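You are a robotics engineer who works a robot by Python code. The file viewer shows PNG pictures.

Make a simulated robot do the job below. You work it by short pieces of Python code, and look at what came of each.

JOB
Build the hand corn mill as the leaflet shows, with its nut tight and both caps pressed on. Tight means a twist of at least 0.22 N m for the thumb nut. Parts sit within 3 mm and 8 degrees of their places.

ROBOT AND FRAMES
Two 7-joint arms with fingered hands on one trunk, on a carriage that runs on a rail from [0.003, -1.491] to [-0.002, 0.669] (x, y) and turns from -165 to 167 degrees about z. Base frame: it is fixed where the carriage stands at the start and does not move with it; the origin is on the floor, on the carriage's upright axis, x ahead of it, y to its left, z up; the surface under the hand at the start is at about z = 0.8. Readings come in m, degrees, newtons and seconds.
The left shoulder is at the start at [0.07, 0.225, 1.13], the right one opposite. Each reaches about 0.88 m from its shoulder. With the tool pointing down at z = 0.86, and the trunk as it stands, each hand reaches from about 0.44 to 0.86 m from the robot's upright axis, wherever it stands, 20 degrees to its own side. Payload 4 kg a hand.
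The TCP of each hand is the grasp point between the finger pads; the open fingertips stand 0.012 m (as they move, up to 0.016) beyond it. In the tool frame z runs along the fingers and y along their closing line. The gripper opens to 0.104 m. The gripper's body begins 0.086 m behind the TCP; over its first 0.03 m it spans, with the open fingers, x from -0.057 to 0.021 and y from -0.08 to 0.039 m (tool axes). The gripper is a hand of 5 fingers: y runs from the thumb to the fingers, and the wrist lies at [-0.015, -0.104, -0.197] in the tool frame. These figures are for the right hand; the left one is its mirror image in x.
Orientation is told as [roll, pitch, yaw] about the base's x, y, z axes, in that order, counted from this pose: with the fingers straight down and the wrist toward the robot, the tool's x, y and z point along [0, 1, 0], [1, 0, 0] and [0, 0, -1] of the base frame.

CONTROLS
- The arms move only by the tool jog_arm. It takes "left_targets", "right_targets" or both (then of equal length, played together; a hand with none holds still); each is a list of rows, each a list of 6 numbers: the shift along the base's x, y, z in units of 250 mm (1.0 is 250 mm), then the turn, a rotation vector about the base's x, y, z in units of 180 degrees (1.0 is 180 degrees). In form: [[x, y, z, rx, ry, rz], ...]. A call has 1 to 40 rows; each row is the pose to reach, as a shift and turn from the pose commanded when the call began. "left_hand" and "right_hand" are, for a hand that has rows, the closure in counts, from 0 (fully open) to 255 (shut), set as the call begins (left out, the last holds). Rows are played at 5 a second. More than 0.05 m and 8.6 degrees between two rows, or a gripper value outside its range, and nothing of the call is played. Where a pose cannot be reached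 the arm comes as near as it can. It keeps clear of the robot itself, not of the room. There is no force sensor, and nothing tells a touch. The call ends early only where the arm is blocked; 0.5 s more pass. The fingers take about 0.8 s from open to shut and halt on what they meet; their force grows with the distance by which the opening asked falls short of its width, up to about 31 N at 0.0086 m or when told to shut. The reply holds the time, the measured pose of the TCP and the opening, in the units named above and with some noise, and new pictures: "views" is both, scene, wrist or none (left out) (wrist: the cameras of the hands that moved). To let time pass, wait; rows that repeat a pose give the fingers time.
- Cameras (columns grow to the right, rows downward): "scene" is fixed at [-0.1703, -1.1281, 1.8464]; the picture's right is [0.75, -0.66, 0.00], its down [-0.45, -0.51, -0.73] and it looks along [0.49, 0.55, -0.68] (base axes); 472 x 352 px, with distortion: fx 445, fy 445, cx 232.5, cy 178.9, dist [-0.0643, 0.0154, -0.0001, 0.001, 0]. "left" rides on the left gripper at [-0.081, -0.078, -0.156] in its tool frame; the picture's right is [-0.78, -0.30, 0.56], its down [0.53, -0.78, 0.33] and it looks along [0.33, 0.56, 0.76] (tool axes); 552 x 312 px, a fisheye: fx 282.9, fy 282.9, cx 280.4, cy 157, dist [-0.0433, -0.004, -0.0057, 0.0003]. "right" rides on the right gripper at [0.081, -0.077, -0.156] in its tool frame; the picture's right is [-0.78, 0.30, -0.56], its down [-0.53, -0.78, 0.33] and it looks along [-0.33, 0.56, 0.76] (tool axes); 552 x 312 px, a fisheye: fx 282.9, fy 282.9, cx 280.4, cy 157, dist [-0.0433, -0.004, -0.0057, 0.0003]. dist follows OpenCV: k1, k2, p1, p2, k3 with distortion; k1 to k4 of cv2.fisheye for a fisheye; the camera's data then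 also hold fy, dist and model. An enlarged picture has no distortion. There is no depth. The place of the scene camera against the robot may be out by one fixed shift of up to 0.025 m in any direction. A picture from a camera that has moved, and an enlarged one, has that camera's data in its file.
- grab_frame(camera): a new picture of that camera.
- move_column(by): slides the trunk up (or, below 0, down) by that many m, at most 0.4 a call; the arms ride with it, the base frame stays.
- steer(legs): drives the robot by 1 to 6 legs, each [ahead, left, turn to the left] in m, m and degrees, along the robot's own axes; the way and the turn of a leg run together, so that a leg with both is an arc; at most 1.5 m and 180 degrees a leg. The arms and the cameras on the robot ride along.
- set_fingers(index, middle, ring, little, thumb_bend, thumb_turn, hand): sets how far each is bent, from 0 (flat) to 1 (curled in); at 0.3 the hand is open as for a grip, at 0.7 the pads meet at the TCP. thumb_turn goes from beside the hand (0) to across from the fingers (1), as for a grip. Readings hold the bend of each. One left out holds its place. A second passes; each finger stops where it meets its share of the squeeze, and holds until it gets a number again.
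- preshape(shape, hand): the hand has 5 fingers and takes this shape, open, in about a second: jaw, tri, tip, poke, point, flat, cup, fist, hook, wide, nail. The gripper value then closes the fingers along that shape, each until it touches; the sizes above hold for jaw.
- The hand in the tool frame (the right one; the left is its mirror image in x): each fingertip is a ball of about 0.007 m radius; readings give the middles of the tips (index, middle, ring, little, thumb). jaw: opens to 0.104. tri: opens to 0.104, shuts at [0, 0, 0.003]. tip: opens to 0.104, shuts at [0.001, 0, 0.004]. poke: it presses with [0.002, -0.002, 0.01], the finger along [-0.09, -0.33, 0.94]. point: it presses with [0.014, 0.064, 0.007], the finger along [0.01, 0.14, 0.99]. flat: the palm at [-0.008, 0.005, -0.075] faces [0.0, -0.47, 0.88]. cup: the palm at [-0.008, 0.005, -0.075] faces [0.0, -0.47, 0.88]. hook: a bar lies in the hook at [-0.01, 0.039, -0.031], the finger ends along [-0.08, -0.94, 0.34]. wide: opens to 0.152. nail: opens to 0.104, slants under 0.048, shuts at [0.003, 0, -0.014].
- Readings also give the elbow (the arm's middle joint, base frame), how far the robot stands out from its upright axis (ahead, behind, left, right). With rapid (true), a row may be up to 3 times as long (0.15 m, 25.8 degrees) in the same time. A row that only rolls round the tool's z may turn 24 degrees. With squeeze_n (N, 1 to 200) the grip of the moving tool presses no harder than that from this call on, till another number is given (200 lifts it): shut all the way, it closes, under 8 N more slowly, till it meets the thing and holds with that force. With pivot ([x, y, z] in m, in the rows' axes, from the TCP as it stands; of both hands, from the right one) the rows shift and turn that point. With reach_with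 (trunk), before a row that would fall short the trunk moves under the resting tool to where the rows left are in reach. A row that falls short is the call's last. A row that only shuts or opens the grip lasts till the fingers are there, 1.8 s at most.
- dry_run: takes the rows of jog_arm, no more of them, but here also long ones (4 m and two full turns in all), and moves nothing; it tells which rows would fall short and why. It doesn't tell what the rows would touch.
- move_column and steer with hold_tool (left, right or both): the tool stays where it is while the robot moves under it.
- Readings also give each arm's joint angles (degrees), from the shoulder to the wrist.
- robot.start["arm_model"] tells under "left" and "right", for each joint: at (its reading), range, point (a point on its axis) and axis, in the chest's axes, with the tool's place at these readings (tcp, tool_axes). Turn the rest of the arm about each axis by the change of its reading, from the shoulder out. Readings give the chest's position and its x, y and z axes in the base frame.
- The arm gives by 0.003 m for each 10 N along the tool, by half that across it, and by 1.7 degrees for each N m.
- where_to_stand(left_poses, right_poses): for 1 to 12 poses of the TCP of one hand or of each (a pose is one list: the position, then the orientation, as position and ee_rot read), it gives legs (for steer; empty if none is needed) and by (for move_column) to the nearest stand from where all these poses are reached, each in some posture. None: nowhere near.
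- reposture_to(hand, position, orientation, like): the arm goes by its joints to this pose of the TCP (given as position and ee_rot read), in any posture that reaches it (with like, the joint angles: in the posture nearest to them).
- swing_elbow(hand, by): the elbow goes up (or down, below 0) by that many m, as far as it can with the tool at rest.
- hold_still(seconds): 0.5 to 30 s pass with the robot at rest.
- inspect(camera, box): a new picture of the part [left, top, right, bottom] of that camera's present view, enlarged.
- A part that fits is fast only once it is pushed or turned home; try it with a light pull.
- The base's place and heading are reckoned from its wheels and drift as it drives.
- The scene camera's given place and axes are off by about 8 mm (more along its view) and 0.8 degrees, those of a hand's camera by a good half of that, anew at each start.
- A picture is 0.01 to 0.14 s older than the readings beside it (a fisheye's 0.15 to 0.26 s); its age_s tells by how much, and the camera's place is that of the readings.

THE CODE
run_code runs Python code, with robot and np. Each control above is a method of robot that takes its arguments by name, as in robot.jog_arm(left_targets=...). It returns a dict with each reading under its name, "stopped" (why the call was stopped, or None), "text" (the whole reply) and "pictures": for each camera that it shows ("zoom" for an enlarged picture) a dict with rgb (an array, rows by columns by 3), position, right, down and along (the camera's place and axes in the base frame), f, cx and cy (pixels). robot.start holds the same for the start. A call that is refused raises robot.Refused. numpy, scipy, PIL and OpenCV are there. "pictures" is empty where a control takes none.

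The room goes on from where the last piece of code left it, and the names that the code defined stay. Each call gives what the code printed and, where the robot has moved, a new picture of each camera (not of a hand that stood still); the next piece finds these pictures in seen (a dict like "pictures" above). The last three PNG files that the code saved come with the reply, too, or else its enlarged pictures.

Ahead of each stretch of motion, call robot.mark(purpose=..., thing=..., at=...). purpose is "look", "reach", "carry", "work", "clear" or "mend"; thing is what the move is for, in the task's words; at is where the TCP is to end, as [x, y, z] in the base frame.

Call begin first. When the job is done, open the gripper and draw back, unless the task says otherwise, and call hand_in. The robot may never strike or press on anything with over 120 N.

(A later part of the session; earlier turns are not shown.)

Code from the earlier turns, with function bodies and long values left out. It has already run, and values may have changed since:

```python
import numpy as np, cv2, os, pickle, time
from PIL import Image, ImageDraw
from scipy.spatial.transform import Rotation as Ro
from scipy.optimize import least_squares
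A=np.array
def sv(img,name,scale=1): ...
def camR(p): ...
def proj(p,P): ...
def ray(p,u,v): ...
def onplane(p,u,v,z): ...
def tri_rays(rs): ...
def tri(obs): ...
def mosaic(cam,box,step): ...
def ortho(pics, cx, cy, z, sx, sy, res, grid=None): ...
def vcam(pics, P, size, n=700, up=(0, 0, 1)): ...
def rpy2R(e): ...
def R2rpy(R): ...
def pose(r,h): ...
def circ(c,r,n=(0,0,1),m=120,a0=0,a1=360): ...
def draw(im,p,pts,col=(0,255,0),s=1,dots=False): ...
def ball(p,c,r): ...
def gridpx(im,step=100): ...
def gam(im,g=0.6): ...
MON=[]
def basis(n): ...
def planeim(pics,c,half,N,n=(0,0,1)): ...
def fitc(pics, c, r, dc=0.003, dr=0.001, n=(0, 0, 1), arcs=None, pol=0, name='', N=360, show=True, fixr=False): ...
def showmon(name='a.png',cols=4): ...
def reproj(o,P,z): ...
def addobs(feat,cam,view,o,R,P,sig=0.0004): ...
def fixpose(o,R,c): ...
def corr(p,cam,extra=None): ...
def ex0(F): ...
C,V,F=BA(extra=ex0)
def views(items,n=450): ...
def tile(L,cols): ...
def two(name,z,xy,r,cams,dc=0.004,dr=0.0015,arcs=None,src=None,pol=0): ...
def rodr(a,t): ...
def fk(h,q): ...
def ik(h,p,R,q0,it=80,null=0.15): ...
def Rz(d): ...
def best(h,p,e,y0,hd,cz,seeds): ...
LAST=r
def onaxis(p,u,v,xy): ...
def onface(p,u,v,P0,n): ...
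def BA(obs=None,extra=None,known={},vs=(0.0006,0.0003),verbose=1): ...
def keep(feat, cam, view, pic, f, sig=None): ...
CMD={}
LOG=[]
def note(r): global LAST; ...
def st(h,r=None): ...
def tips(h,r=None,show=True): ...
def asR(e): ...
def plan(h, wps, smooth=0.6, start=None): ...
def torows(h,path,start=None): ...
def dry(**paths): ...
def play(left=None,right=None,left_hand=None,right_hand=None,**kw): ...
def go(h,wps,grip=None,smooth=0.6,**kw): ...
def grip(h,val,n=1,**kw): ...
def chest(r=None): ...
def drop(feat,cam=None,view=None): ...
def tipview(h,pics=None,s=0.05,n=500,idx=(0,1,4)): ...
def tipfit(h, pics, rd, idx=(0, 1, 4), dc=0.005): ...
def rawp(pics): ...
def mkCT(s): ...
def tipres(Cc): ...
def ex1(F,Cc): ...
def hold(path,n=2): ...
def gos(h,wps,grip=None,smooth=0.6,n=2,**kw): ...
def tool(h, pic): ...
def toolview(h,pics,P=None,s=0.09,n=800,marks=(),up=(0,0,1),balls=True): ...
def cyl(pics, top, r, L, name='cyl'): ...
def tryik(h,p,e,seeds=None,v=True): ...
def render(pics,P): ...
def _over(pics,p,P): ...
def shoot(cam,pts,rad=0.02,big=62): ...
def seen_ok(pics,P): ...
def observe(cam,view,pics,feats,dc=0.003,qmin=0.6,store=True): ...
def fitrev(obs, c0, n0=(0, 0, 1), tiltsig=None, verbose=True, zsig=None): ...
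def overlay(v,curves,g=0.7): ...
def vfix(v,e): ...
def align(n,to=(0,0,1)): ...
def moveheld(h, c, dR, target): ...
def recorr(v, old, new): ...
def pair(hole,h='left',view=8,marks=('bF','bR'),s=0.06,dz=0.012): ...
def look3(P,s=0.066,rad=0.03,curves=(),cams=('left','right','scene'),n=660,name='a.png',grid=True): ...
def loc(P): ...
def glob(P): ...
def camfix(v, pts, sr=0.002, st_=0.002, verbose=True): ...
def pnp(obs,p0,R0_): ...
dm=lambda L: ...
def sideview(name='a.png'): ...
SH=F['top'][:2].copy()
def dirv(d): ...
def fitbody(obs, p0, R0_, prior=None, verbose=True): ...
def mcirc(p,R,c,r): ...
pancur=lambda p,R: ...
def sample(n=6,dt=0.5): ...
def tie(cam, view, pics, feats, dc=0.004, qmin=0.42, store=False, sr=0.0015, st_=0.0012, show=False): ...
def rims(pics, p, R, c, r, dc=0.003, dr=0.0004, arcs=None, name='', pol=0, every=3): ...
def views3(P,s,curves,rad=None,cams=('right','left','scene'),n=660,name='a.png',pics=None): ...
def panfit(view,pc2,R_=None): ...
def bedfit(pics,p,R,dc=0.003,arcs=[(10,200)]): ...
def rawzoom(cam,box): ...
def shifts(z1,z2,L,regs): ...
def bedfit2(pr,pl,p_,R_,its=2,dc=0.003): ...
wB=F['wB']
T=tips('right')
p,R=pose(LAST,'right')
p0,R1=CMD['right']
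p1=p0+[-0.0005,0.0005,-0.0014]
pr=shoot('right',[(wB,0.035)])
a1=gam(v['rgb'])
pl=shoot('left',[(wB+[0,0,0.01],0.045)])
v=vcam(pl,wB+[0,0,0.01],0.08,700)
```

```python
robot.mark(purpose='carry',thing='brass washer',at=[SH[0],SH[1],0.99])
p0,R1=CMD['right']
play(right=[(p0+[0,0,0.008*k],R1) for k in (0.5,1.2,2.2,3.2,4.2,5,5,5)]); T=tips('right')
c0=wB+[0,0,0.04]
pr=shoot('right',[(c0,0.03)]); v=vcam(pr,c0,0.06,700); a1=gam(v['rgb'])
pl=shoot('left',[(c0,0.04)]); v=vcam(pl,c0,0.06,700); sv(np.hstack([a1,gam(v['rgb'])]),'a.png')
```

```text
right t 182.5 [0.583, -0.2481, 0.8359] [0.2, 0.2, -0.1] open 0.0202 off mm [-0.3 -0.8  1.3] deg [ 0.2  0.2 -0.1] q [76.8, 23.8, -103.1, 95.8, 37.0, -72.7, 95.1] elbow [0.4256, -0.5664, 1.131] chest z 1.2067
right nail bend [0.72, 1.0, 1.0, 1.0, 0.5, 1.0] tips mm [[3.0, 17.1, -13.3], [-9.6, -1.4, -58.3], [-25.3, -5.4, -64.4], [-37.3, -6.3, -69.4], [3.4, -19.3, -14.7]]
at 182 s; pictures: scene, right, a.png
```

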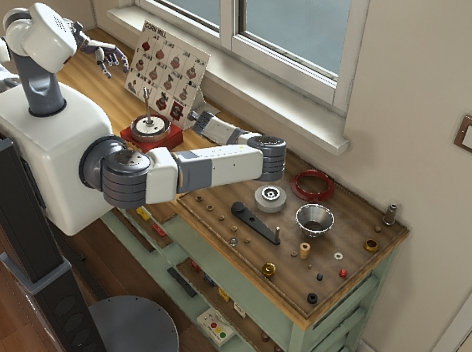

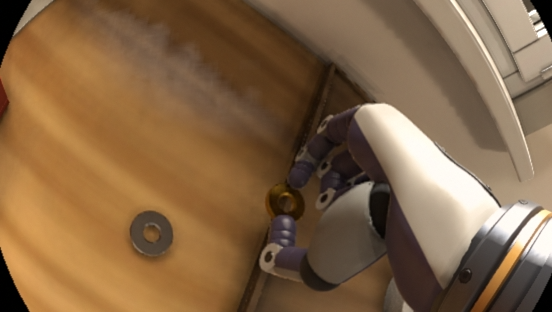

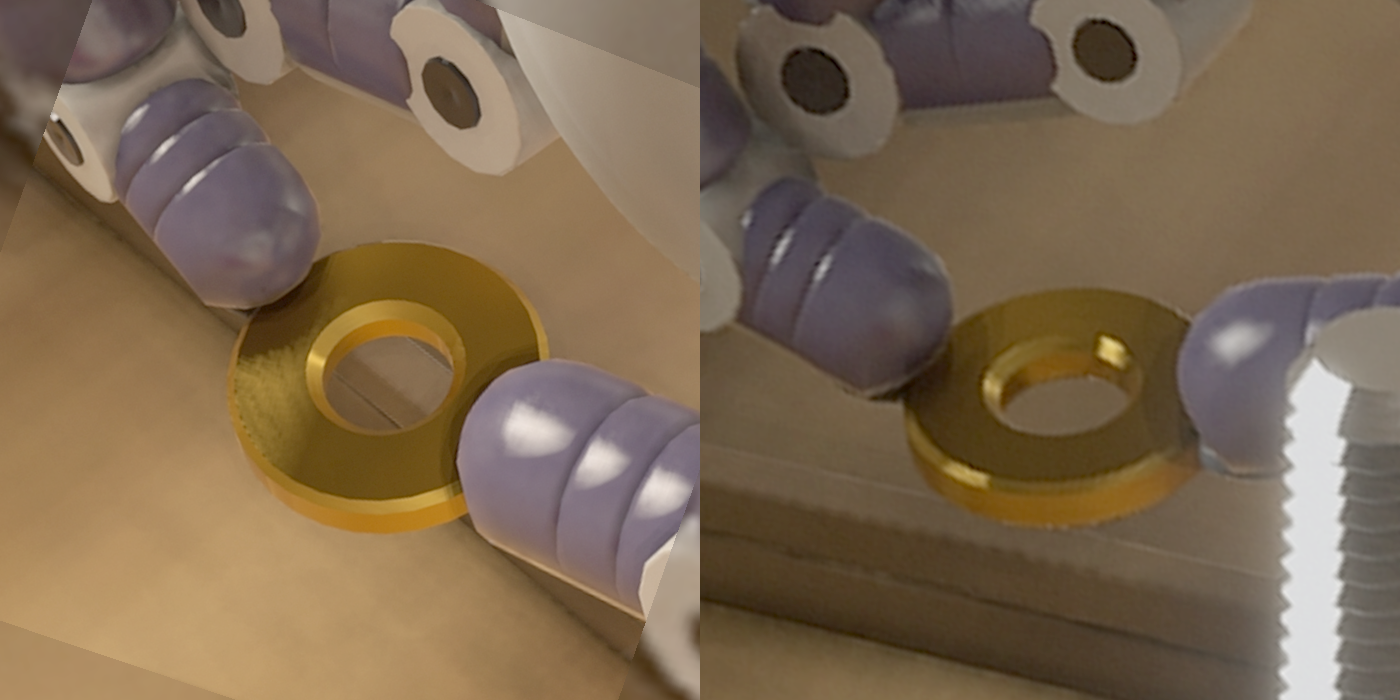

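```python
src='''
from scipy.ndimage import map_coordinates
def efit(sets,p,R,model,size,w=(0.003,0.0015,0.0008,0.0005),prior=15.,free=(),N=600,show=None,yaw=False,camsig=0.0007,verbose=True):
    # edge fit of a body; model(p,R,cam_position)-> list of curves (n,3) ; sets: lists of pictures. The first camera is trusted, the others may shift a little
    p=A(p,float); vs=[vcam(s,p,size,N) for s in sets]; G=[]
    for v in vs:
        g=cv2.GaussianBlur(np.sqrt(v['rgb'].astype(np.float32)+6),(0,0),1.3); G.append((cv2.Sobel(g,cv2.CV_32F,1,0,ksize=3)/8,cv2.Sobel(g,cv2.CV_32F,0,1,ksize=3)/8))
    sh=np.zeros((len(vs),2)); R00=R.copy(); px=size/N
    for wi in w:
        rows=[]
        for k,v in enumerate(vs):
            for C in model(p,R,v['position']):
                uv=proj(v,C)+sh[k]; t=np.gradient(uv,axis=0); t/=np.linalg.norm(t,axis=1)[:,None]+1e-9; n=np.c_[-t[:,1],t[:,0]]
                s=np.linspace(-wi/px,wi/px,41); Q=uv[:,None,:]+s[None,:,None]*n[:,None,:]; mx=Q[...,0].astype(np.float32); my=Q[...,1].astype(np.float32)
                gx=cv2.remap(G[k][0],mx,my,cv2.INTER_LINEAR); gy=cv2.remap(G[k][1],mx,my,cv2.INTER_LINEAR)
                d=gx*n[:,0,None,None]+gy*n[:,1,None,None]; e=-gx*n[:,1,None,None]+gy*n[:,0,None,None]
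                E=np.maximum(0,np.linalg.norm(d,axis=-1)-1.0*np.linalg.norm(e,axis=-1))*np.exp(-0.5*(s/(wi/px*0.8))**2)
                j=E.argmax(1); ok=(j>0)&(j<40)&(E.max(1)>0.06)
                for i in np.nonzero(ok)[0]: rows.append((k,(C[i]-p)@R,Q[i,j[i]],n[i]))
        K=A([r[0] for r in rows]); M=A([r[1] for r in rows]); U=A([r[2] for r in rows]); Nn=A([r[3] for r in rows])
        def res(x):
            Rr=Ro.from_rotvec(x[3:6]).as_matrix()@R; P=x[:3]+M@Rr.T; s2=np.vstack([[0,0],x[6:].reshape(-1,2)]); o=np.zeros(len(M))
            for k,v in enumerate(vs): m=K==k; o[m]=((proj(v,P[m])+s2[k]-U[m])*Nn[m]).sum(1)
            o=o*px/max(0.00012,wi/5); o=o/np.sqrt(np.sqrt(1+o*o))*0.5
            rv=Ro.from_matrix(Rr@R00.T).as_rotvec(); z=rv@R00[:,2]
            return np.r_[o,rv/np.radians(prior),0 if yaw else z/0.001,x[6:]*px/camsig]
        s_=least_squares(res,np.r_[p,0,0,0,sh[1:].ravel()],x_scale=[0.001]*3+[0.03]*3+[5]*(2*len(vs)-2)); x=s_.x
        p=x[:3]; R=Ro.from_rotvec(x[3:6]).as_matrix()@R; sh[1:]=x[6:].reshape(-1,2)
    sd=np.sqrt(np.diag(np.linalg.pinv(s_.jac.T@s_.jac)))
    if verbose: print('efit p',p.round(4),'rpy',Ro.from_matrix(R).as_euler('xyz',degrees=True).round(1),'axis',R[:,2].round(3),'sd',(sd[:3]*1000).round(1),np.degrees(sd[3:6]).round(1),'cam shift mm',(sh[1:]*px*1000).round(1).tolist(),'n',len(M))
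    if show:
        ims=[]
        for k,v in enumerate(vs):
            im=np.ascontiguousarray(gam(v['rgb'],0.7))
            for C in model(p,R,v['position']):
                for q in proj(v,C)+sh[k]: cv2.circle(im,(int(q[0]*16),int(q[1]*16)),18,(0,255,0),-1,cv2.LINE_AA,4)
            ims.append(im)
        sv(np.hstack(ims),show)
    return p,R
def turned(*cs):
    # circles (z, r, which): which = all, near (half toward the camera), far; or ('side', z0, z1, r0, r1)
    def model(p,R,o):
        d=(o-p)@R; a0=np.degrees(np.arctan2(d[1],d[0])); out=[]
        for c in cs:
            if c[0]=='side':
                _,z0,z1,r0,r1=c; D=np.hypot(d[0],d[1]); k=(r1-r0)/(z1-z0); da=np.degrees(np.arccos(np.clip((r0+k*(d[2]-z0))/D,-1,1)))
                for s in (1,-1):
                    a=np.radians(a0+s*da); t=np.linspace(0,1,14); r=r0+(r1-r0)*t; out.append(p+np.c_[r*np.cos(a),r*np.sin(a),z0+(z1-z0)*t]@R.T)
                continue
            z,r,wh=c; lo,hi={'all':(0,354),'near':(-70,70),'far':(110,250)}.get(wh,wh) if isinstance(wh,str) else wh
            a=np.radians(a0+np.arange(lo,hi+1,6. if r<0.02 else 4.)); out.append(p+np.c_[r*np.cos(a),r*np.sin(a),z+0*a]@R.T)
        return out
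    return model
'''
open('/workdir/lib13.py','w').write(src); exec(src)
f1=fitc(pr,c0,0.0067,0.005,0.0002,name='r'); f2=fitc(pl,c0,0.0067,0.005,0.0002,name='l'); showmon('b.png')
P,e=tri_rays([(f1['o'],f1['d']),(f2['o'],f2['d'])]); print(P,e)
mWB=turned((0,0.01315,'all'),(0,0.0067,'all'),(-0.001,0.0057,'far'),(-0.001,0.014,'near'))
pw,Rw=efit([pr,pl],P,np.eye(3),mWB,0.05,w=(0.002,0.0015,0.001,0.0006,0.0004),show='a.png')
pm,Rm=pose(LAST,'right'); print('in tool',Rm.T@(pw-pm),Rm.T@Rw[:,2])
```

```text
[ 0.5848 -0.2502  0.8381] [np.float64(0.29), np.float64(0.29)]
efit p [ 0.5813 -0.2461  0.844 ] rpy [-8.7  2.5 -0.2] axis [0.044 0.151 0.988] sd [0.3 0.2 0.5] [0.3 0.3 0.1] cam shift mm [[-1.8, 1.9]] n 291
in tool [ 0.0021 -0.0017 -0.0081] [ 0.1547  0.0404 -0.9871]
at 182 s; pictures: b.png, a.png
```

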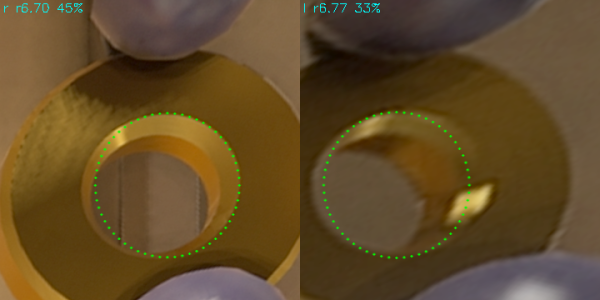

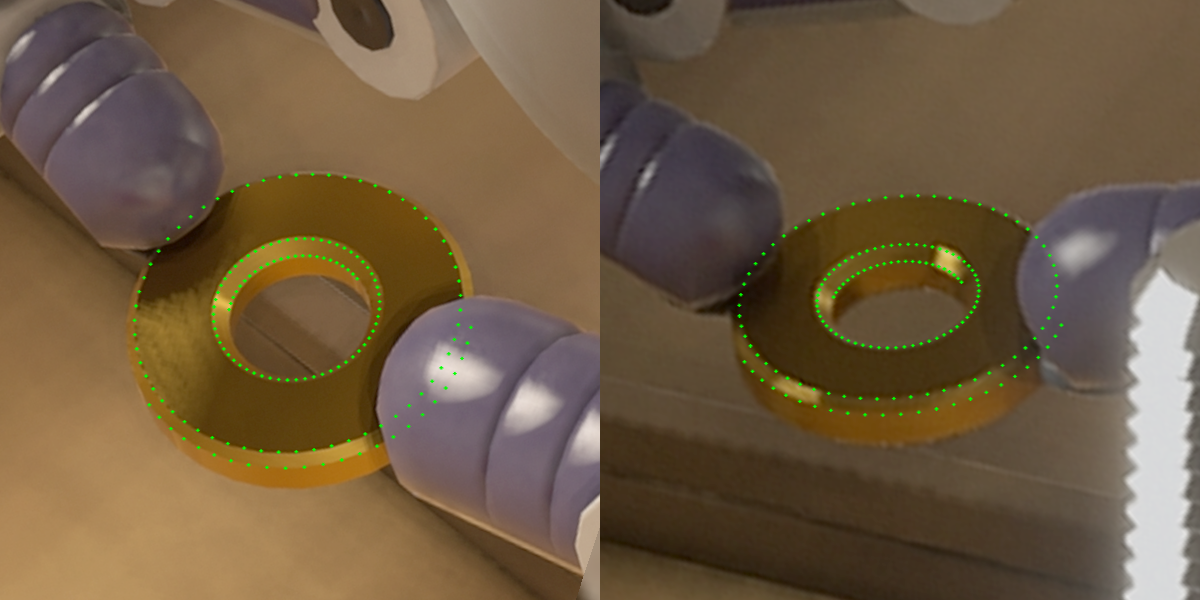

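```python
src='''
def tieshaft(pics,z0=0.96,z1=0.998,r=0.005,ax=None,w=0.003,verbose=True):
    # shifts the pictures' place sideways so that the shaft's outline falls where it should
    ax=A(SH[:2] if ax is None else ax[:2],float); o=A(pics[0]['position'],float); d=ax-o[:2]; d/=np.linalg.norm(d); e=A([-d[1],d[0],0])
    s=np.arange(-r-w-0.001,r+w+0.001,0.00005); z=np.linspace(z0,z1,60)
    P=np.r_[ax,0]+s[None,:,None]*e+z[:,None,None]*A([0,0,1.]); im=render(pics,P); g=cv2.GaussianBlur(np.sqrt(im.astype(np.float32)+6),(0,0),2)
    E=np.sqrt(np.linalg.norm(np.gradient(g,axis=1),axis=-1)).mean(0); os_=np.arange(-w,w,0.00005)
    best=max(((np.interp(q-rr,s,E)*np.interp(q+rr,s,E),q,rr) for q in os_ for rr in np.arange(r-0.00015,r+0.00016,0.00005))); q=best[1]
    im=np.ascontiguousarray(cv2.resize(gam(im[::-1],0.7),(300,300)))
    for x in (q-r,q+r): c=int((x-s[0])/(s[-1]-s[0])*300); cv2.line(im,(c,100),(c,200),(0,255,0),1)
    MON.append(im)
    if verbose: print('shaft seen',round(q*1000,2),'mm along',e.round(2))
    return [{**p,'position':A(p['position'])-q*e} for p in pics]
def latfix(sets,p,R,model,size,show=None,**kw):
    # fits the body in each camera alone, then crosses the upright planes of sight
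    M=[];b=[];ims=[]
    for s in sets:
        q,Rq=efit([s],p,R,model,size,show='_t.png',**kw); ims.append(A(Image.open('_t.png'))); os.remove('_t.png')
        o=A(s[0]['position'],float); d=(q-o)[:2]; d/=np.linalg.norm(d); e=A([-d[1],d[0]]); M.append(e); b.append(e@q[:2])
    xy=np.linalg.lstsq(A(M),A(b),rcond=None)[0]; print('crossed',xy.round(4),'from shaft mm',((xy-A(SH[:2]))*1000).round(1))
    if show: sv(np.hstack(ims),show)
    return xy
def intool(h,p,R):
    pm,Rm=pose(LAST,h); return Rm.T@(p-pm),Rm.T@R
def outtool(h,T,cmd=False):
    pm,Rm=CMD[h] if cmd else pose(LAST,h); return pm+Rm@T[0],Rm@T[1]
'''
open('/workdir/lib14.py','w').write(src); exec(src)
hT=intool('right',pw,Rw)
Rt=Rz(18)@align(Rw[:,2])@CMD['right'][1]; pt=A([SH[0],SH[1],1.053])-Rt@hT[0]; print(pt,R2rpy(Rt))
path=hold(plan('right',[((0.56,-0.19,0.96),None,0.18),((0.48,-0.03,1.06),Rt,0.18),(pt+[0,0,0.006],Rt,0.12),(pt,Rt,0.04)],smooth=0.8),3)
if dry(right=path+plan('right',[(pt-[0,0,0.07],Rt,0.2)],start=(pt,Rt))):
    play(right=path); tips('right')
    pw,Rw=outtool('right',hT)
    pr=shoot('right',[(pw,0.025),(A([*SH[:2],0.98]),0.025)]); pl=shoot('left',[(pw,0.025),(A([*SH[:2],0.98]),0.025)])
    pr=tieshaft(pr); pl=tieshaft(pl); showmon('b.png')
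    pw,Rw=efit([pr,pl],pw,Rw,mWB,0.05,w=(0.002,0.0015,0.001,0.0006,0.0004),show='a.png')
```

```text
[0.4521 0.0346 1.0448] [ 8.7046 -2.5265 17.8077]
dry right 26 every row is in reach
right t 186.7 [0.4519, 0.0364, 1.0464] [8.9, -2.6, 17.9] open 0.0199 off mm [-0.2  1.8  1.6] deg [ 0.2 -0.   0.1] q [92.1, -11.3, -87.0, 84.5, 52.7, -82.4, 90.3] elbow [0.415, -0.3597, 1.2169] chest z 1.206
right nail bend [0.72, 1.0, 1.0, 1.0, 0.5, 1.0] tips mm [[3.0, 17.1, -13.3], [-9.6, -1.4, -58.3], [-25.3, -5.4, -64.4], [-37.0, -6.2, -70.7], [2.0, -20.5, -14.0]]
shaft seen 0.2 mm along [0.29 0.96 0.  ]
shaft seen 0.65 mm along [0.94 0.34 0.  ]
efit p [0.4507 0.0363 1.0558] rpy [-2.9 -3.  18.2] axis [-0.065  0.033  0.997] sd [0.2 0.1 0.4] [0.2 0.3 0.1] cam shift mm [[0.4, 1.5]] n 304
at 187 s; pictures: scene, right, b.png, a.png
```

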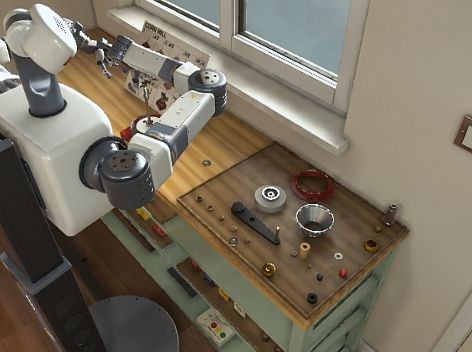

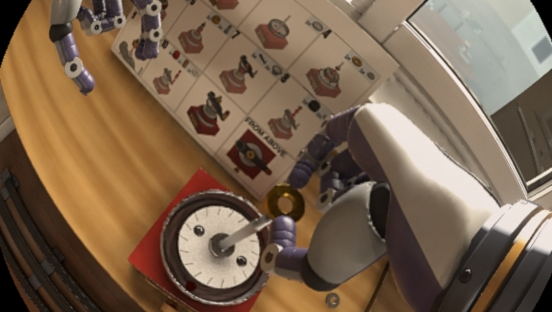

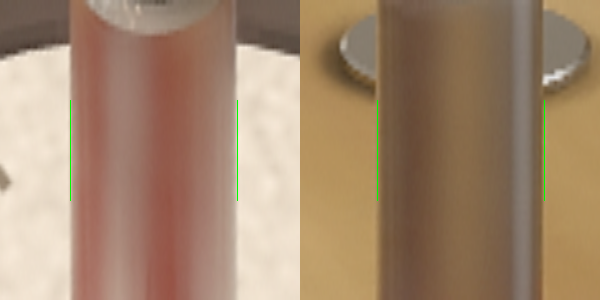

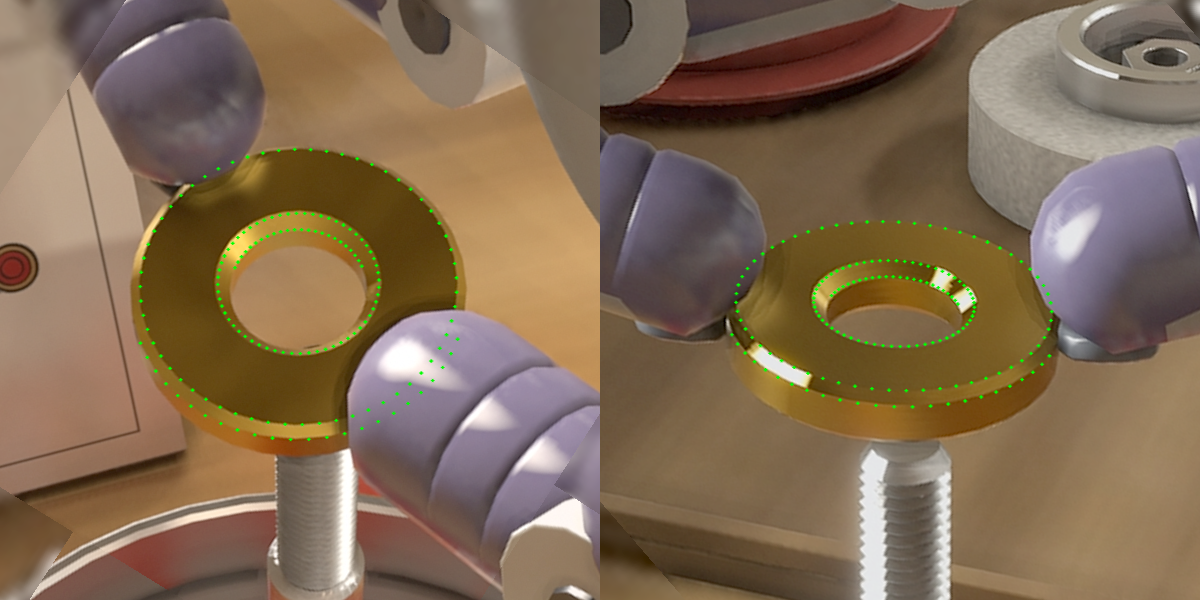

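```python
xy=latfix([pr,pl],pw,Rw,mWB,0.05,w=(0.002,0.001,0.0006,0.0004))
c1=A([xy[0],xy[1],1.055])
p1,R1=moveheld('right',c1,align(Rw[:,2]),[SH[0],SH[1],1.050])
r=gos('right',[(p1,R1,0.02),(p1-[0,0,0.014],R1,0.02),(p1-[0,0,0.04],R1,0.04),(p1-[0,0,0.062],R1,0.03)],n=2); tips('right')
pl=shoot('left',[(A([*SH[:2],0.995]),0.05)]); sv(gam(vcam(pl,A([*SH[:2],1.0]),0.11,800)['rgb']),'a.png')
```

```text
efit p [0.4498 0.0365 1.0571] rpy [-1.9 -2.5 18.2] axis [-0.053  0.018  0.998] sd [0.5 0.1 0.7] [0.8 0.7 0.1] cam shift mm [] n 151
efit p [0.4498 0.0376 1.0549] rpy [-2.5 -2.9 18.2] axis [-0.062  0.025  0.998] sd [0.5 1.3 0.8] [0.4 0.4 0.1] cam shift mm [] n 155
crossed [0.4502 0.0364] from shaft mm [0.3 1.7]
right t 190.2 [0.4515, 0.0337, 0.9771] [11.7, 0.4, 17.8] open 0.0201 off mm [ 0.4  0.4 -0.5] deg [ 0.1 -0.   0. ] q [84.9, -9.6, -91.8, 84.7, 48.6, -76.2, 93.4] elbow [0.4149, -0.368, 1.1777] chest z 1.2085
right nail bend [0.72, 1.0, 1.0, 1.0, 0.5, 1.0] tips mm [[3.0, 17.1, -13.3], [-9.6, -1.4, -58.3], [-25.3, -5.4, -64.4], [-37.0, -6.2, -70.7], [2.0, -20.5, -14.0]]
at 190 s; pictures: scene, right, a.png
```

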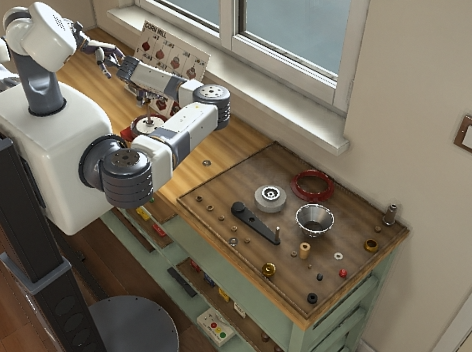

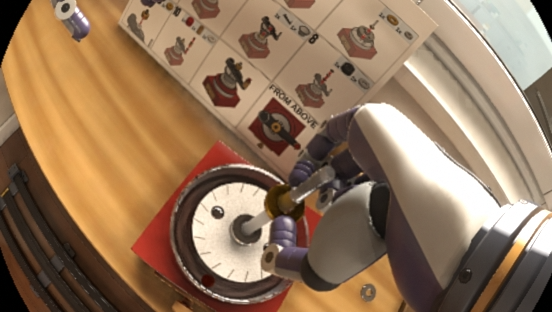

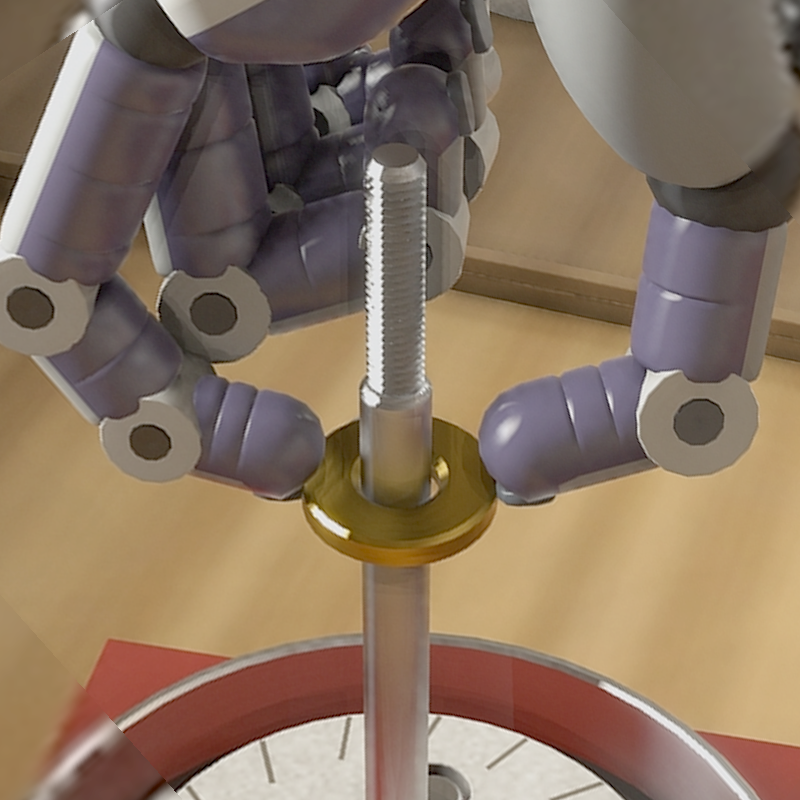

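```python
pm,Rm=pose(LAST,'right'); cc=pm+Rm@A([-0.01,0.015,-0.04])
pr=shoot('right',[(cc,0.045)]); pl=shoot('left',[(cc,0.045)])
vR=vcam(pr,cc,0.09,800); vL=vcam(pl,cc,0.09,800)
sv(np.hstack([gridpx(gam(vR['rgb'])),gridpx(gam(vL['rgb']))]),'a.png')
```

```text
at 190 s; pictures: a.png
```

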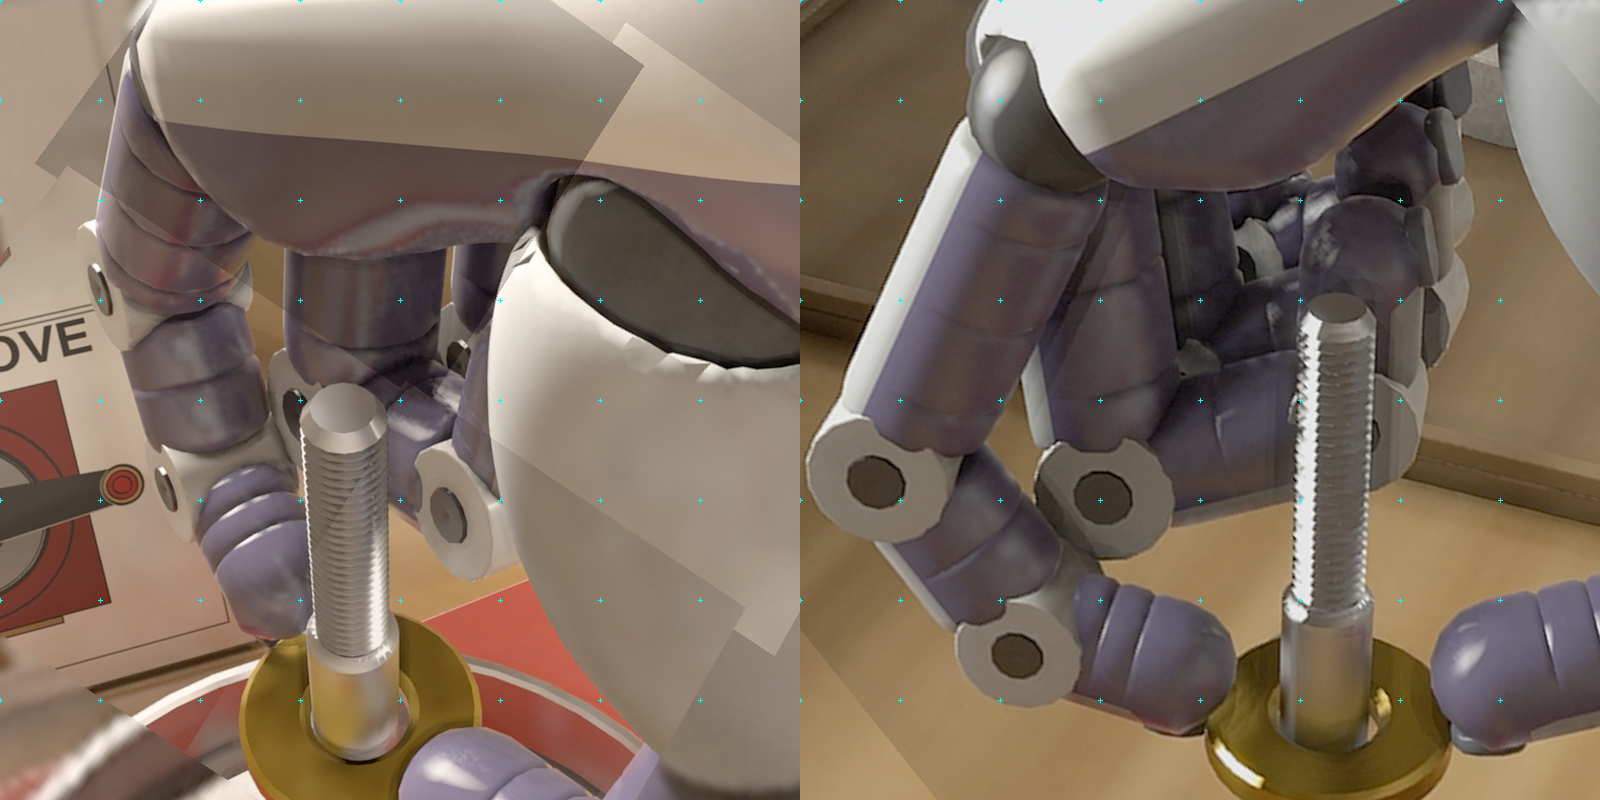

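```python
for nm,a,b in (('idxPIP',(97,287),(76,483)),('idxDIP',(165,489),(217,655)),('midPIP',(295,412),(303,497)),('midDIP',(449,515),(555,432))):
    P,e=tri([(vR,*a),(vL,*b)]); print(nm,(Rm.T@(P-pm)*1000).round(1),e)
# ring PIP from the right camera alone, on the plane x=-0.018
for x in (-0.016,-0.018):
    o=Rm.T@(vR['position']-pm); d=Rm.T@ray(vR,458,357); print('ringPIP',((o+d*(x-o[0])/d[0])*1000).round(1))
o=Rm.T@(vL['position']-pm); d=Rm.T@ray(vL,445,268); print('little PIP',((o+d*(-0.034-o[0])/d[0])*1000).round(1))
for L in LOG:
    if L['right_shape']=='tri' and L['right_opening']>0.06: print(L['time'],L['right_opening'],L['right_bend'],(A(L['right_fingertips'])*1000).round(1).tolist())
```

```text
idxPIP [ 10.2  48.2 -37.5] [np.float64(0.74), np.float64(0.74)]
idxDIP [  7.9  33.4 -16.2] [np.float64(0.42), np.float64(0.42)]
midPIP [ -4.2  25.6 -30.6] [np.float64(0.67), np.float64(0.67)]
midDIP [ -4.   -2.5 -39.9] [np.float64(0.47), np.float64(0.47)]
ringPIP [-16.   13.5 -45.3]
ringPIP [-18.   15.4 -43.1]
little PIP [-34.   12.  -47.4]
101.0 0.0926 [0.31, 0.35, 0.95, 0.96, 0.36, 0.98] [[8.5, 57.6, 3.8], [-8.7, 52.5, 4.2], [-24.7, -6.9, -54.5], [-36.2, -7.6, -61.5], [0.1, -58.7, 1.2]]
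at 190 s; pictures: none, as the robot has not moved
```

```python
robot.mark(purpose='clear',thing='brass washer',at=[0.46,-0.03,0.99])
p0,R1=CMD['right']
run=F['runtop'].copy(); Rg=rpy2R([26,0,10]); pg=A([run[0],run[1],0.8250-0.0027])-Rg@A([0.0003,0,0.003]); print(pg)
grip('right',155,2,squeeze_n=200)
robot.mark(purpose='reach',thing='runner stone',at=pg.tolist())
path=hold(plan('right',[(p0+[0.012,-0.04,0.004],None,0.1),((0.50,-0.22,0.97),(20,0,14),0.2),(pg+[0,0,0.055],Rg,0.2)],smooth=0.8),2)
if dry(right=path):
    play(right=path)
    note(robot.preshape(shape='tri',hand='right')); T=tips('right')
    pl=shoot('left',[(A([*SH[:2],0.9]),0.03)]); sv(gam(vcam(pl,A([*SH[:2],0.9]),0.07,700)['rgb']),'a.png')
    pr=shoot('right',[(run,0.058),(A([0.709,-0.513,0.83]),0.08)]); o=observe('right',35,pr,['runtop','runneck','runhex'],store=False); showmon('b.png')
```

```text
[ 0.5619 -0.4669  0.8249]
right t 191.8 [0.4515, 0.0337, 0.9773] [11.7, 0.4, 17.8] open 0.0407 off mm [ 0.4  0.4 -0.3] deg [ 0.1 -0.   0. ] q [84.9, -9.6, -91.8, 84.7, 48.6, -76.2, 93.4] elbow [0.4168, -0.3657, 1.1787] chest z 1.2085
right nail bend [0.64, 0.93, 0.95, 0.97, 0.42, 1.0] tips mm [[1.6, 27.0, -12.6], [-8.8, -3.1, -46.7], [-24.5, -7.5, -56.2], [-35.7, -9.1, -61.4], [0.9, -29.0, -14.8]]
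dry right 21 every row is in reach
right t 196.1 [0.5628, -0.466, 0.8799] [25.7, 0.0, 9.9] open 0.0407 off mm [0.9 0.9 0. ] deg [-0.3 -0.1 -0.1] q [71.6, 72.0, -97.0, 108.4, 64.5, -25.6, 54.4] elbow [0.2566, -0.7867, 1.1717] chest z 1.2118
right tri bend [0.32, 0.35, 0.95, 0.96, 0.36, 0.98] tips mm [[7.1, 57.3, 3.5], [-8.9, 52.5, 3.9], [-24.7, -7.9, -55.0], [-35.7, -9.1, -61.4], [0.8, -58.2, 2.4]]
right 35 {'runtop': (-0.9, -0.8, 0.59), 'runneck': (-1.1, -1.1, 0.65), 'runhex': (-1.4, -1.2, 0.93)}
at 197 s; pictures: scene, right, a.png, b.png
```

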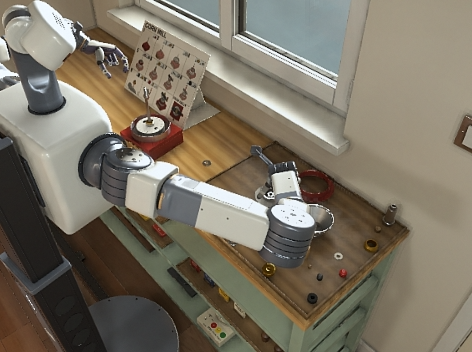

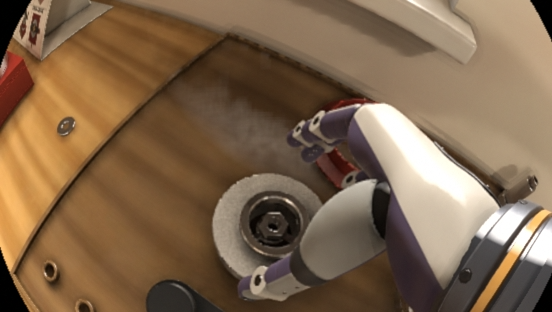

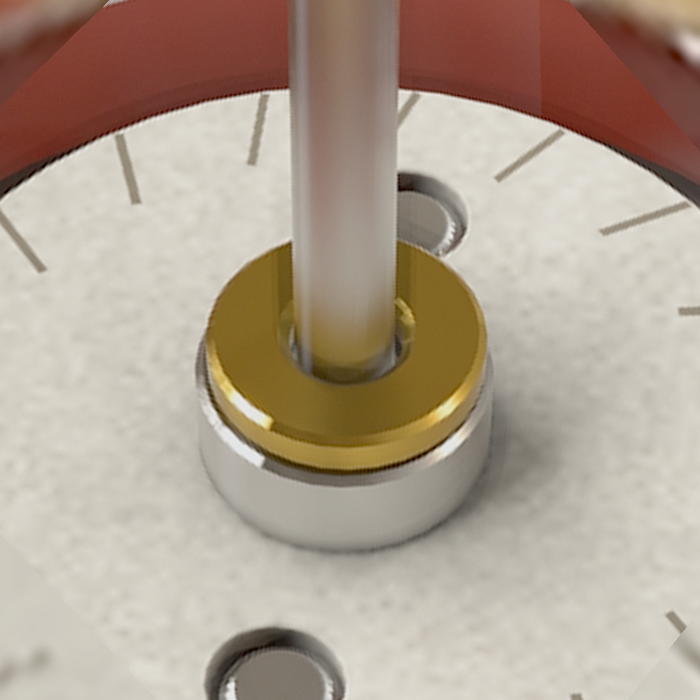

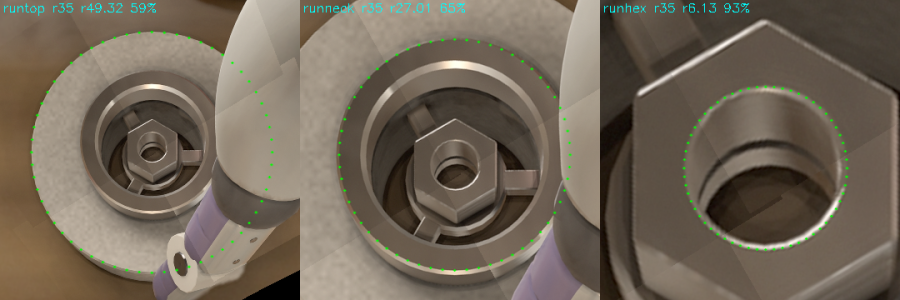

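```python
note(robot.set_fingers(index=0.24,middle=0.24,ring=1.0,little=1.0,thumb_bend=0.25,hand='right')); T=tips('right'); st('right')
p,R=pose(LAST,'right'); print('tips about the runner at the grasp pose',((pg+T[[0,1,4]]@Rg.T-run)*1000).round(1), np.linalg.norm((pg+T[[0,1,4]]@Rg.T-run)[:,:2],axis=1))
pl=shoot('left',[(p-[0,0,0.02],0.09)]); v=vcam(pl,p-[0,0,0.01],0.19,1000); sv(overlay(v,[ball(v,p+R@T[i],0.007) for i in (0,1,4)],0.6),'a.png')
```

```text
right fingers bend [0.24, 0.24, 1.0, 1.0, 0.22, 0.97] tips mm [[6.8, 67.4, -1.1], [-10.6, 70.3, 2.5], [-25.1, -10.7, -62.0], [-36.1, -9.6, -67.2], [-0.1, -64.3, 0.8]]
right t 198.2 [0.5626, -0.4656, 0.8801] [25.7, 0.0, 10.0] open 0.1157 off mm [0.7 1.3 0.2] deg [-0.3 -0.1 -0. ] q [71.6, 72.0, -96.9, 108.5, 64.4, -25.7, 54.6] elbow [0.259, -0.7847, 1.1709] chest z 1.2118
tips about the runner at the grasp pose [[ 65.7  15.7  -4.8]
 [ 71.    2.3 -15.7]
 [-63.1 -12.5  -9.6]] [0.0675 0.071  0.0643]
at 198 s; pictures: scene, right, a.png
```

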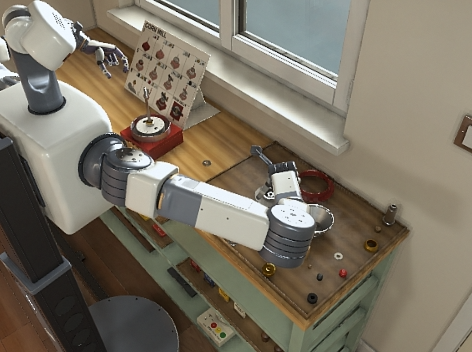

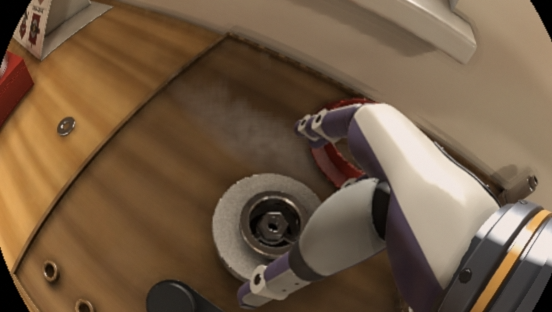

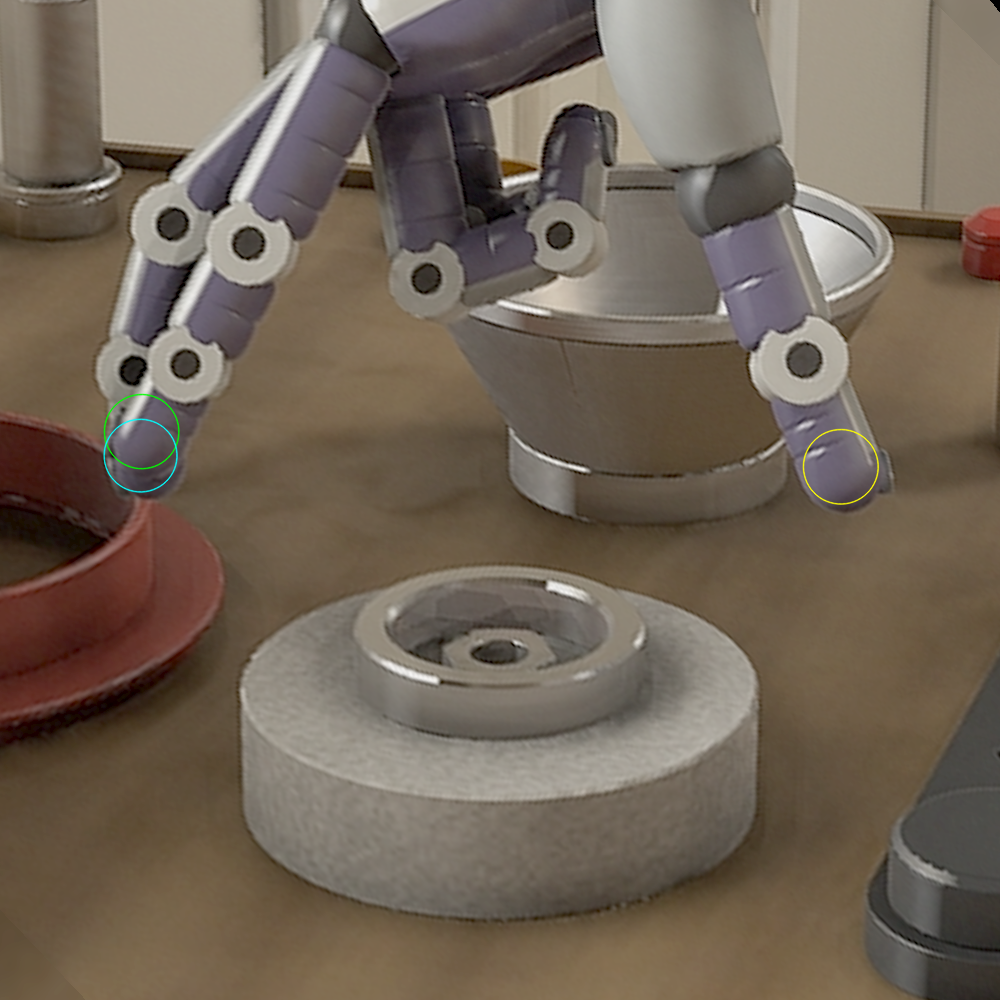

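```python
p1=pg+[-0.0012,-0.0018,0.0003]
r=gos('right',[(p1+[0,0,0.012],Rg,0.08),(p1,Rg,0.03)],n=3); T=tips('right')
pr=shoot('right',[(run,0.065)]); o=observe('right',36,pr,['runtop','runneck','runhex'],store=False); MON.clear()
p,R=pose(LAST,'right'); print('tips about the runner',((p+T[[0,1,4]]@R.T-o['runneck']['c']+[0,0,0.0127])*1000).round(1))
pl=shoot('left',[(run,0.08)]); v=vcam(pl,run,0.17,1000); sv(overlay(v,[ball(v,p+R@T[i],0.007) for i in (0,1,4)],0.6),'a.png')
sv(gam(vcam(pr,run,0.16,800)['rgb']),'b.png')
```

```text
right t 200.5 [0.5611, -0.4683, 0.8253] [25.7, 0.0, 10.0] open 0.1157 off mm [0.4 0.4 0.1] deg [-0.3 -0.1 -0. ] q [68.8, 68.7, -101.5, 103.3, 57.7, -18.8, 59.3] elbow [0.2704, -0.7778, 1.1536] chest z 1.2083
right fingers bend [0.24, 0.24, 1.0, 1.0, 0.22, 0.97] tips mm [[6.8, 67.4, -1.1], [-10.6, 70.3, 2.5], [-25.1, -10.7, -62.0], [-36.1, -9.6, -67.2], [-0.1, -64.3, 0.8]]
right 36 {'runtop': (0.1, 0.6, 0.62), 'runneck': (0.0, 0.1, 0.75), 'runhex': (-0.3, 0.2, 0.65)}
tips about the runner [[ 64.9  14.2  -4.5]
 [ 70.3   0.8 -15.3]
 [-63.8 -14.   -9.2]]
at 201 s; pictures: scene, right, a.png, b.png
```

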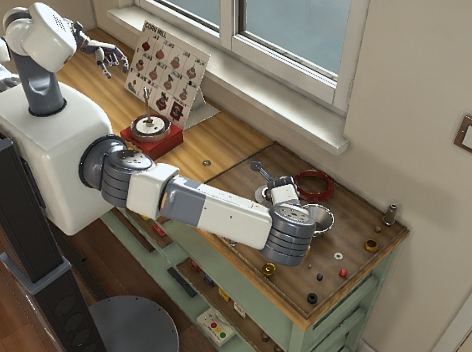

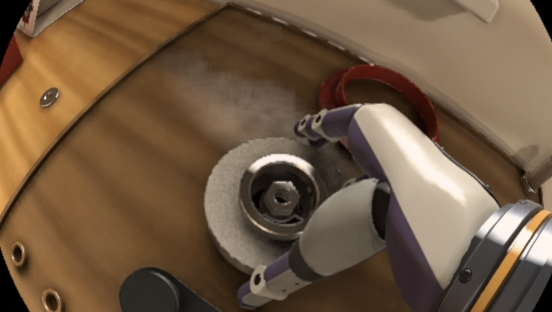

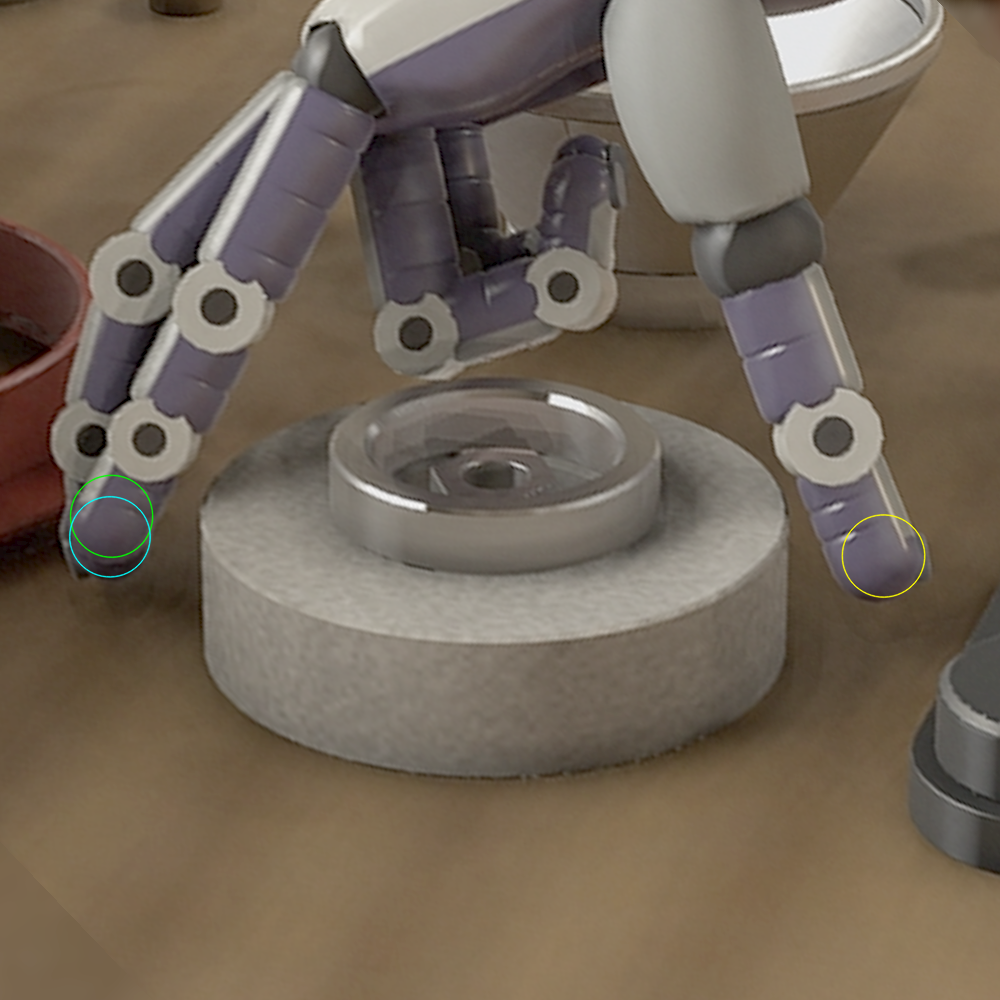

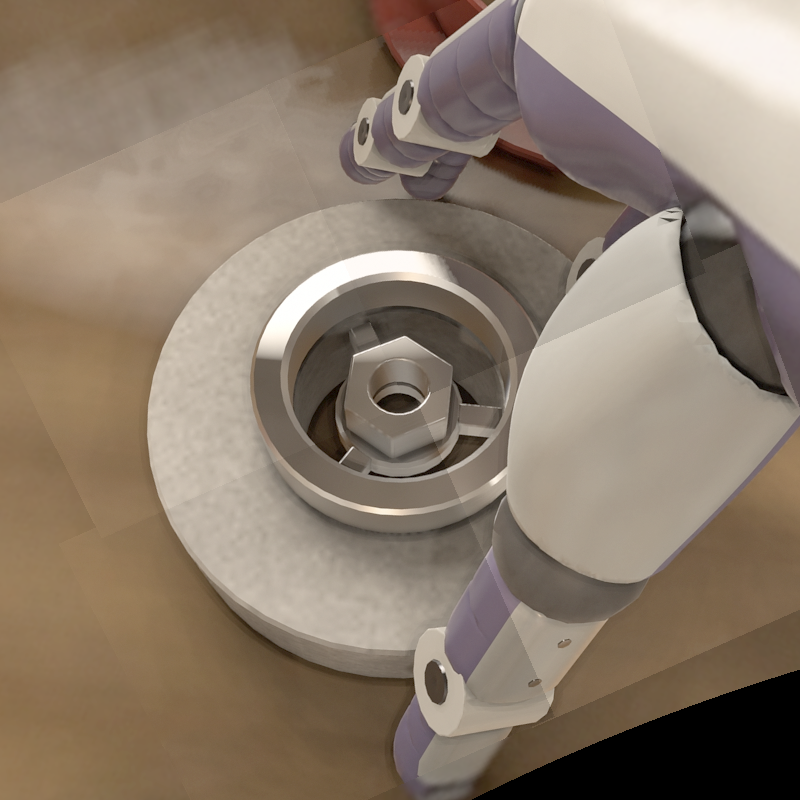

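```python
p1=CMD['right'][0]+[0.0,0.001,-0.0008]
play(right=[(p1,Rg)]*2)
grip('right',255,10,squeeze_n=200); T=tips('right',show=False)
pr=shoot('right',[(run,0.065)]); o=observe('right',37,pr,['runtop','runneck','runhex'],store=False); MON.clear()
p,R=pose(LAST,'right'); print('tips about the runner',((p+T[[0,1,4]]@R.T-o['runneck']['c']+[0,0,0.0127])*1000).round(1))
pl=shoot('left',[(run,0.08)]); v=vcam(pl,run,0.17,1000); sv(overlay(v,[ball(v,p+R@T[i],0.007) for i in (0,1,4)],0.6),'a.png')
```

```text
right t 201.1 [0.5599, -0.4673, 0.8246] [25.7, 0.1, 9.9] open 0.1157 off mm [-0.8  0.4  0.2] deg [-0.3  0.  -0.1] q [68.4, 68.5, -101.2, 103.3, 57.0, -18.9, 59.8] elbow [0.2718, -0.7775, 1.153] chest z 1.2083
right t 203.5 [0.5599, -0.4677, 0.8251] [25.9, 0.2, 9.9] open 0.0946 off mm [-0.8 -0.   0.7] deg [-0.1  0.2 -0.1] q [68.7, 68.6, -101.5, 103.2, 58.0, -18.7, 59.2] elbow [0.2756, -0.7757, 1.1529] chest z 1.2083
right tri bend [0.33, 0.33, 1.0, 1.0, 0.33, 0.97] tips mm [[8.9, 54.6, 3.7], [-8.7, 54.3, 4.4], [-24.4, -5.9, -65.3], [-37.3, -5.9, -69.8], [0.9, -54.7, 2.8]]
right 37 {'runtop': (-0.1, -0.5, 0.54), 'runneck': (-0.3, -1.1, 0.78), 'runhex': (-0.6, -0.9, 0.72)}
tips about the runner [[ 50.8  17.6  -8.2]
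 [ 53.1   2.2 -16.6]
 [-55.6  -8.7 -10.5]]
at 204 s; pictures: scene, right, a.png
```

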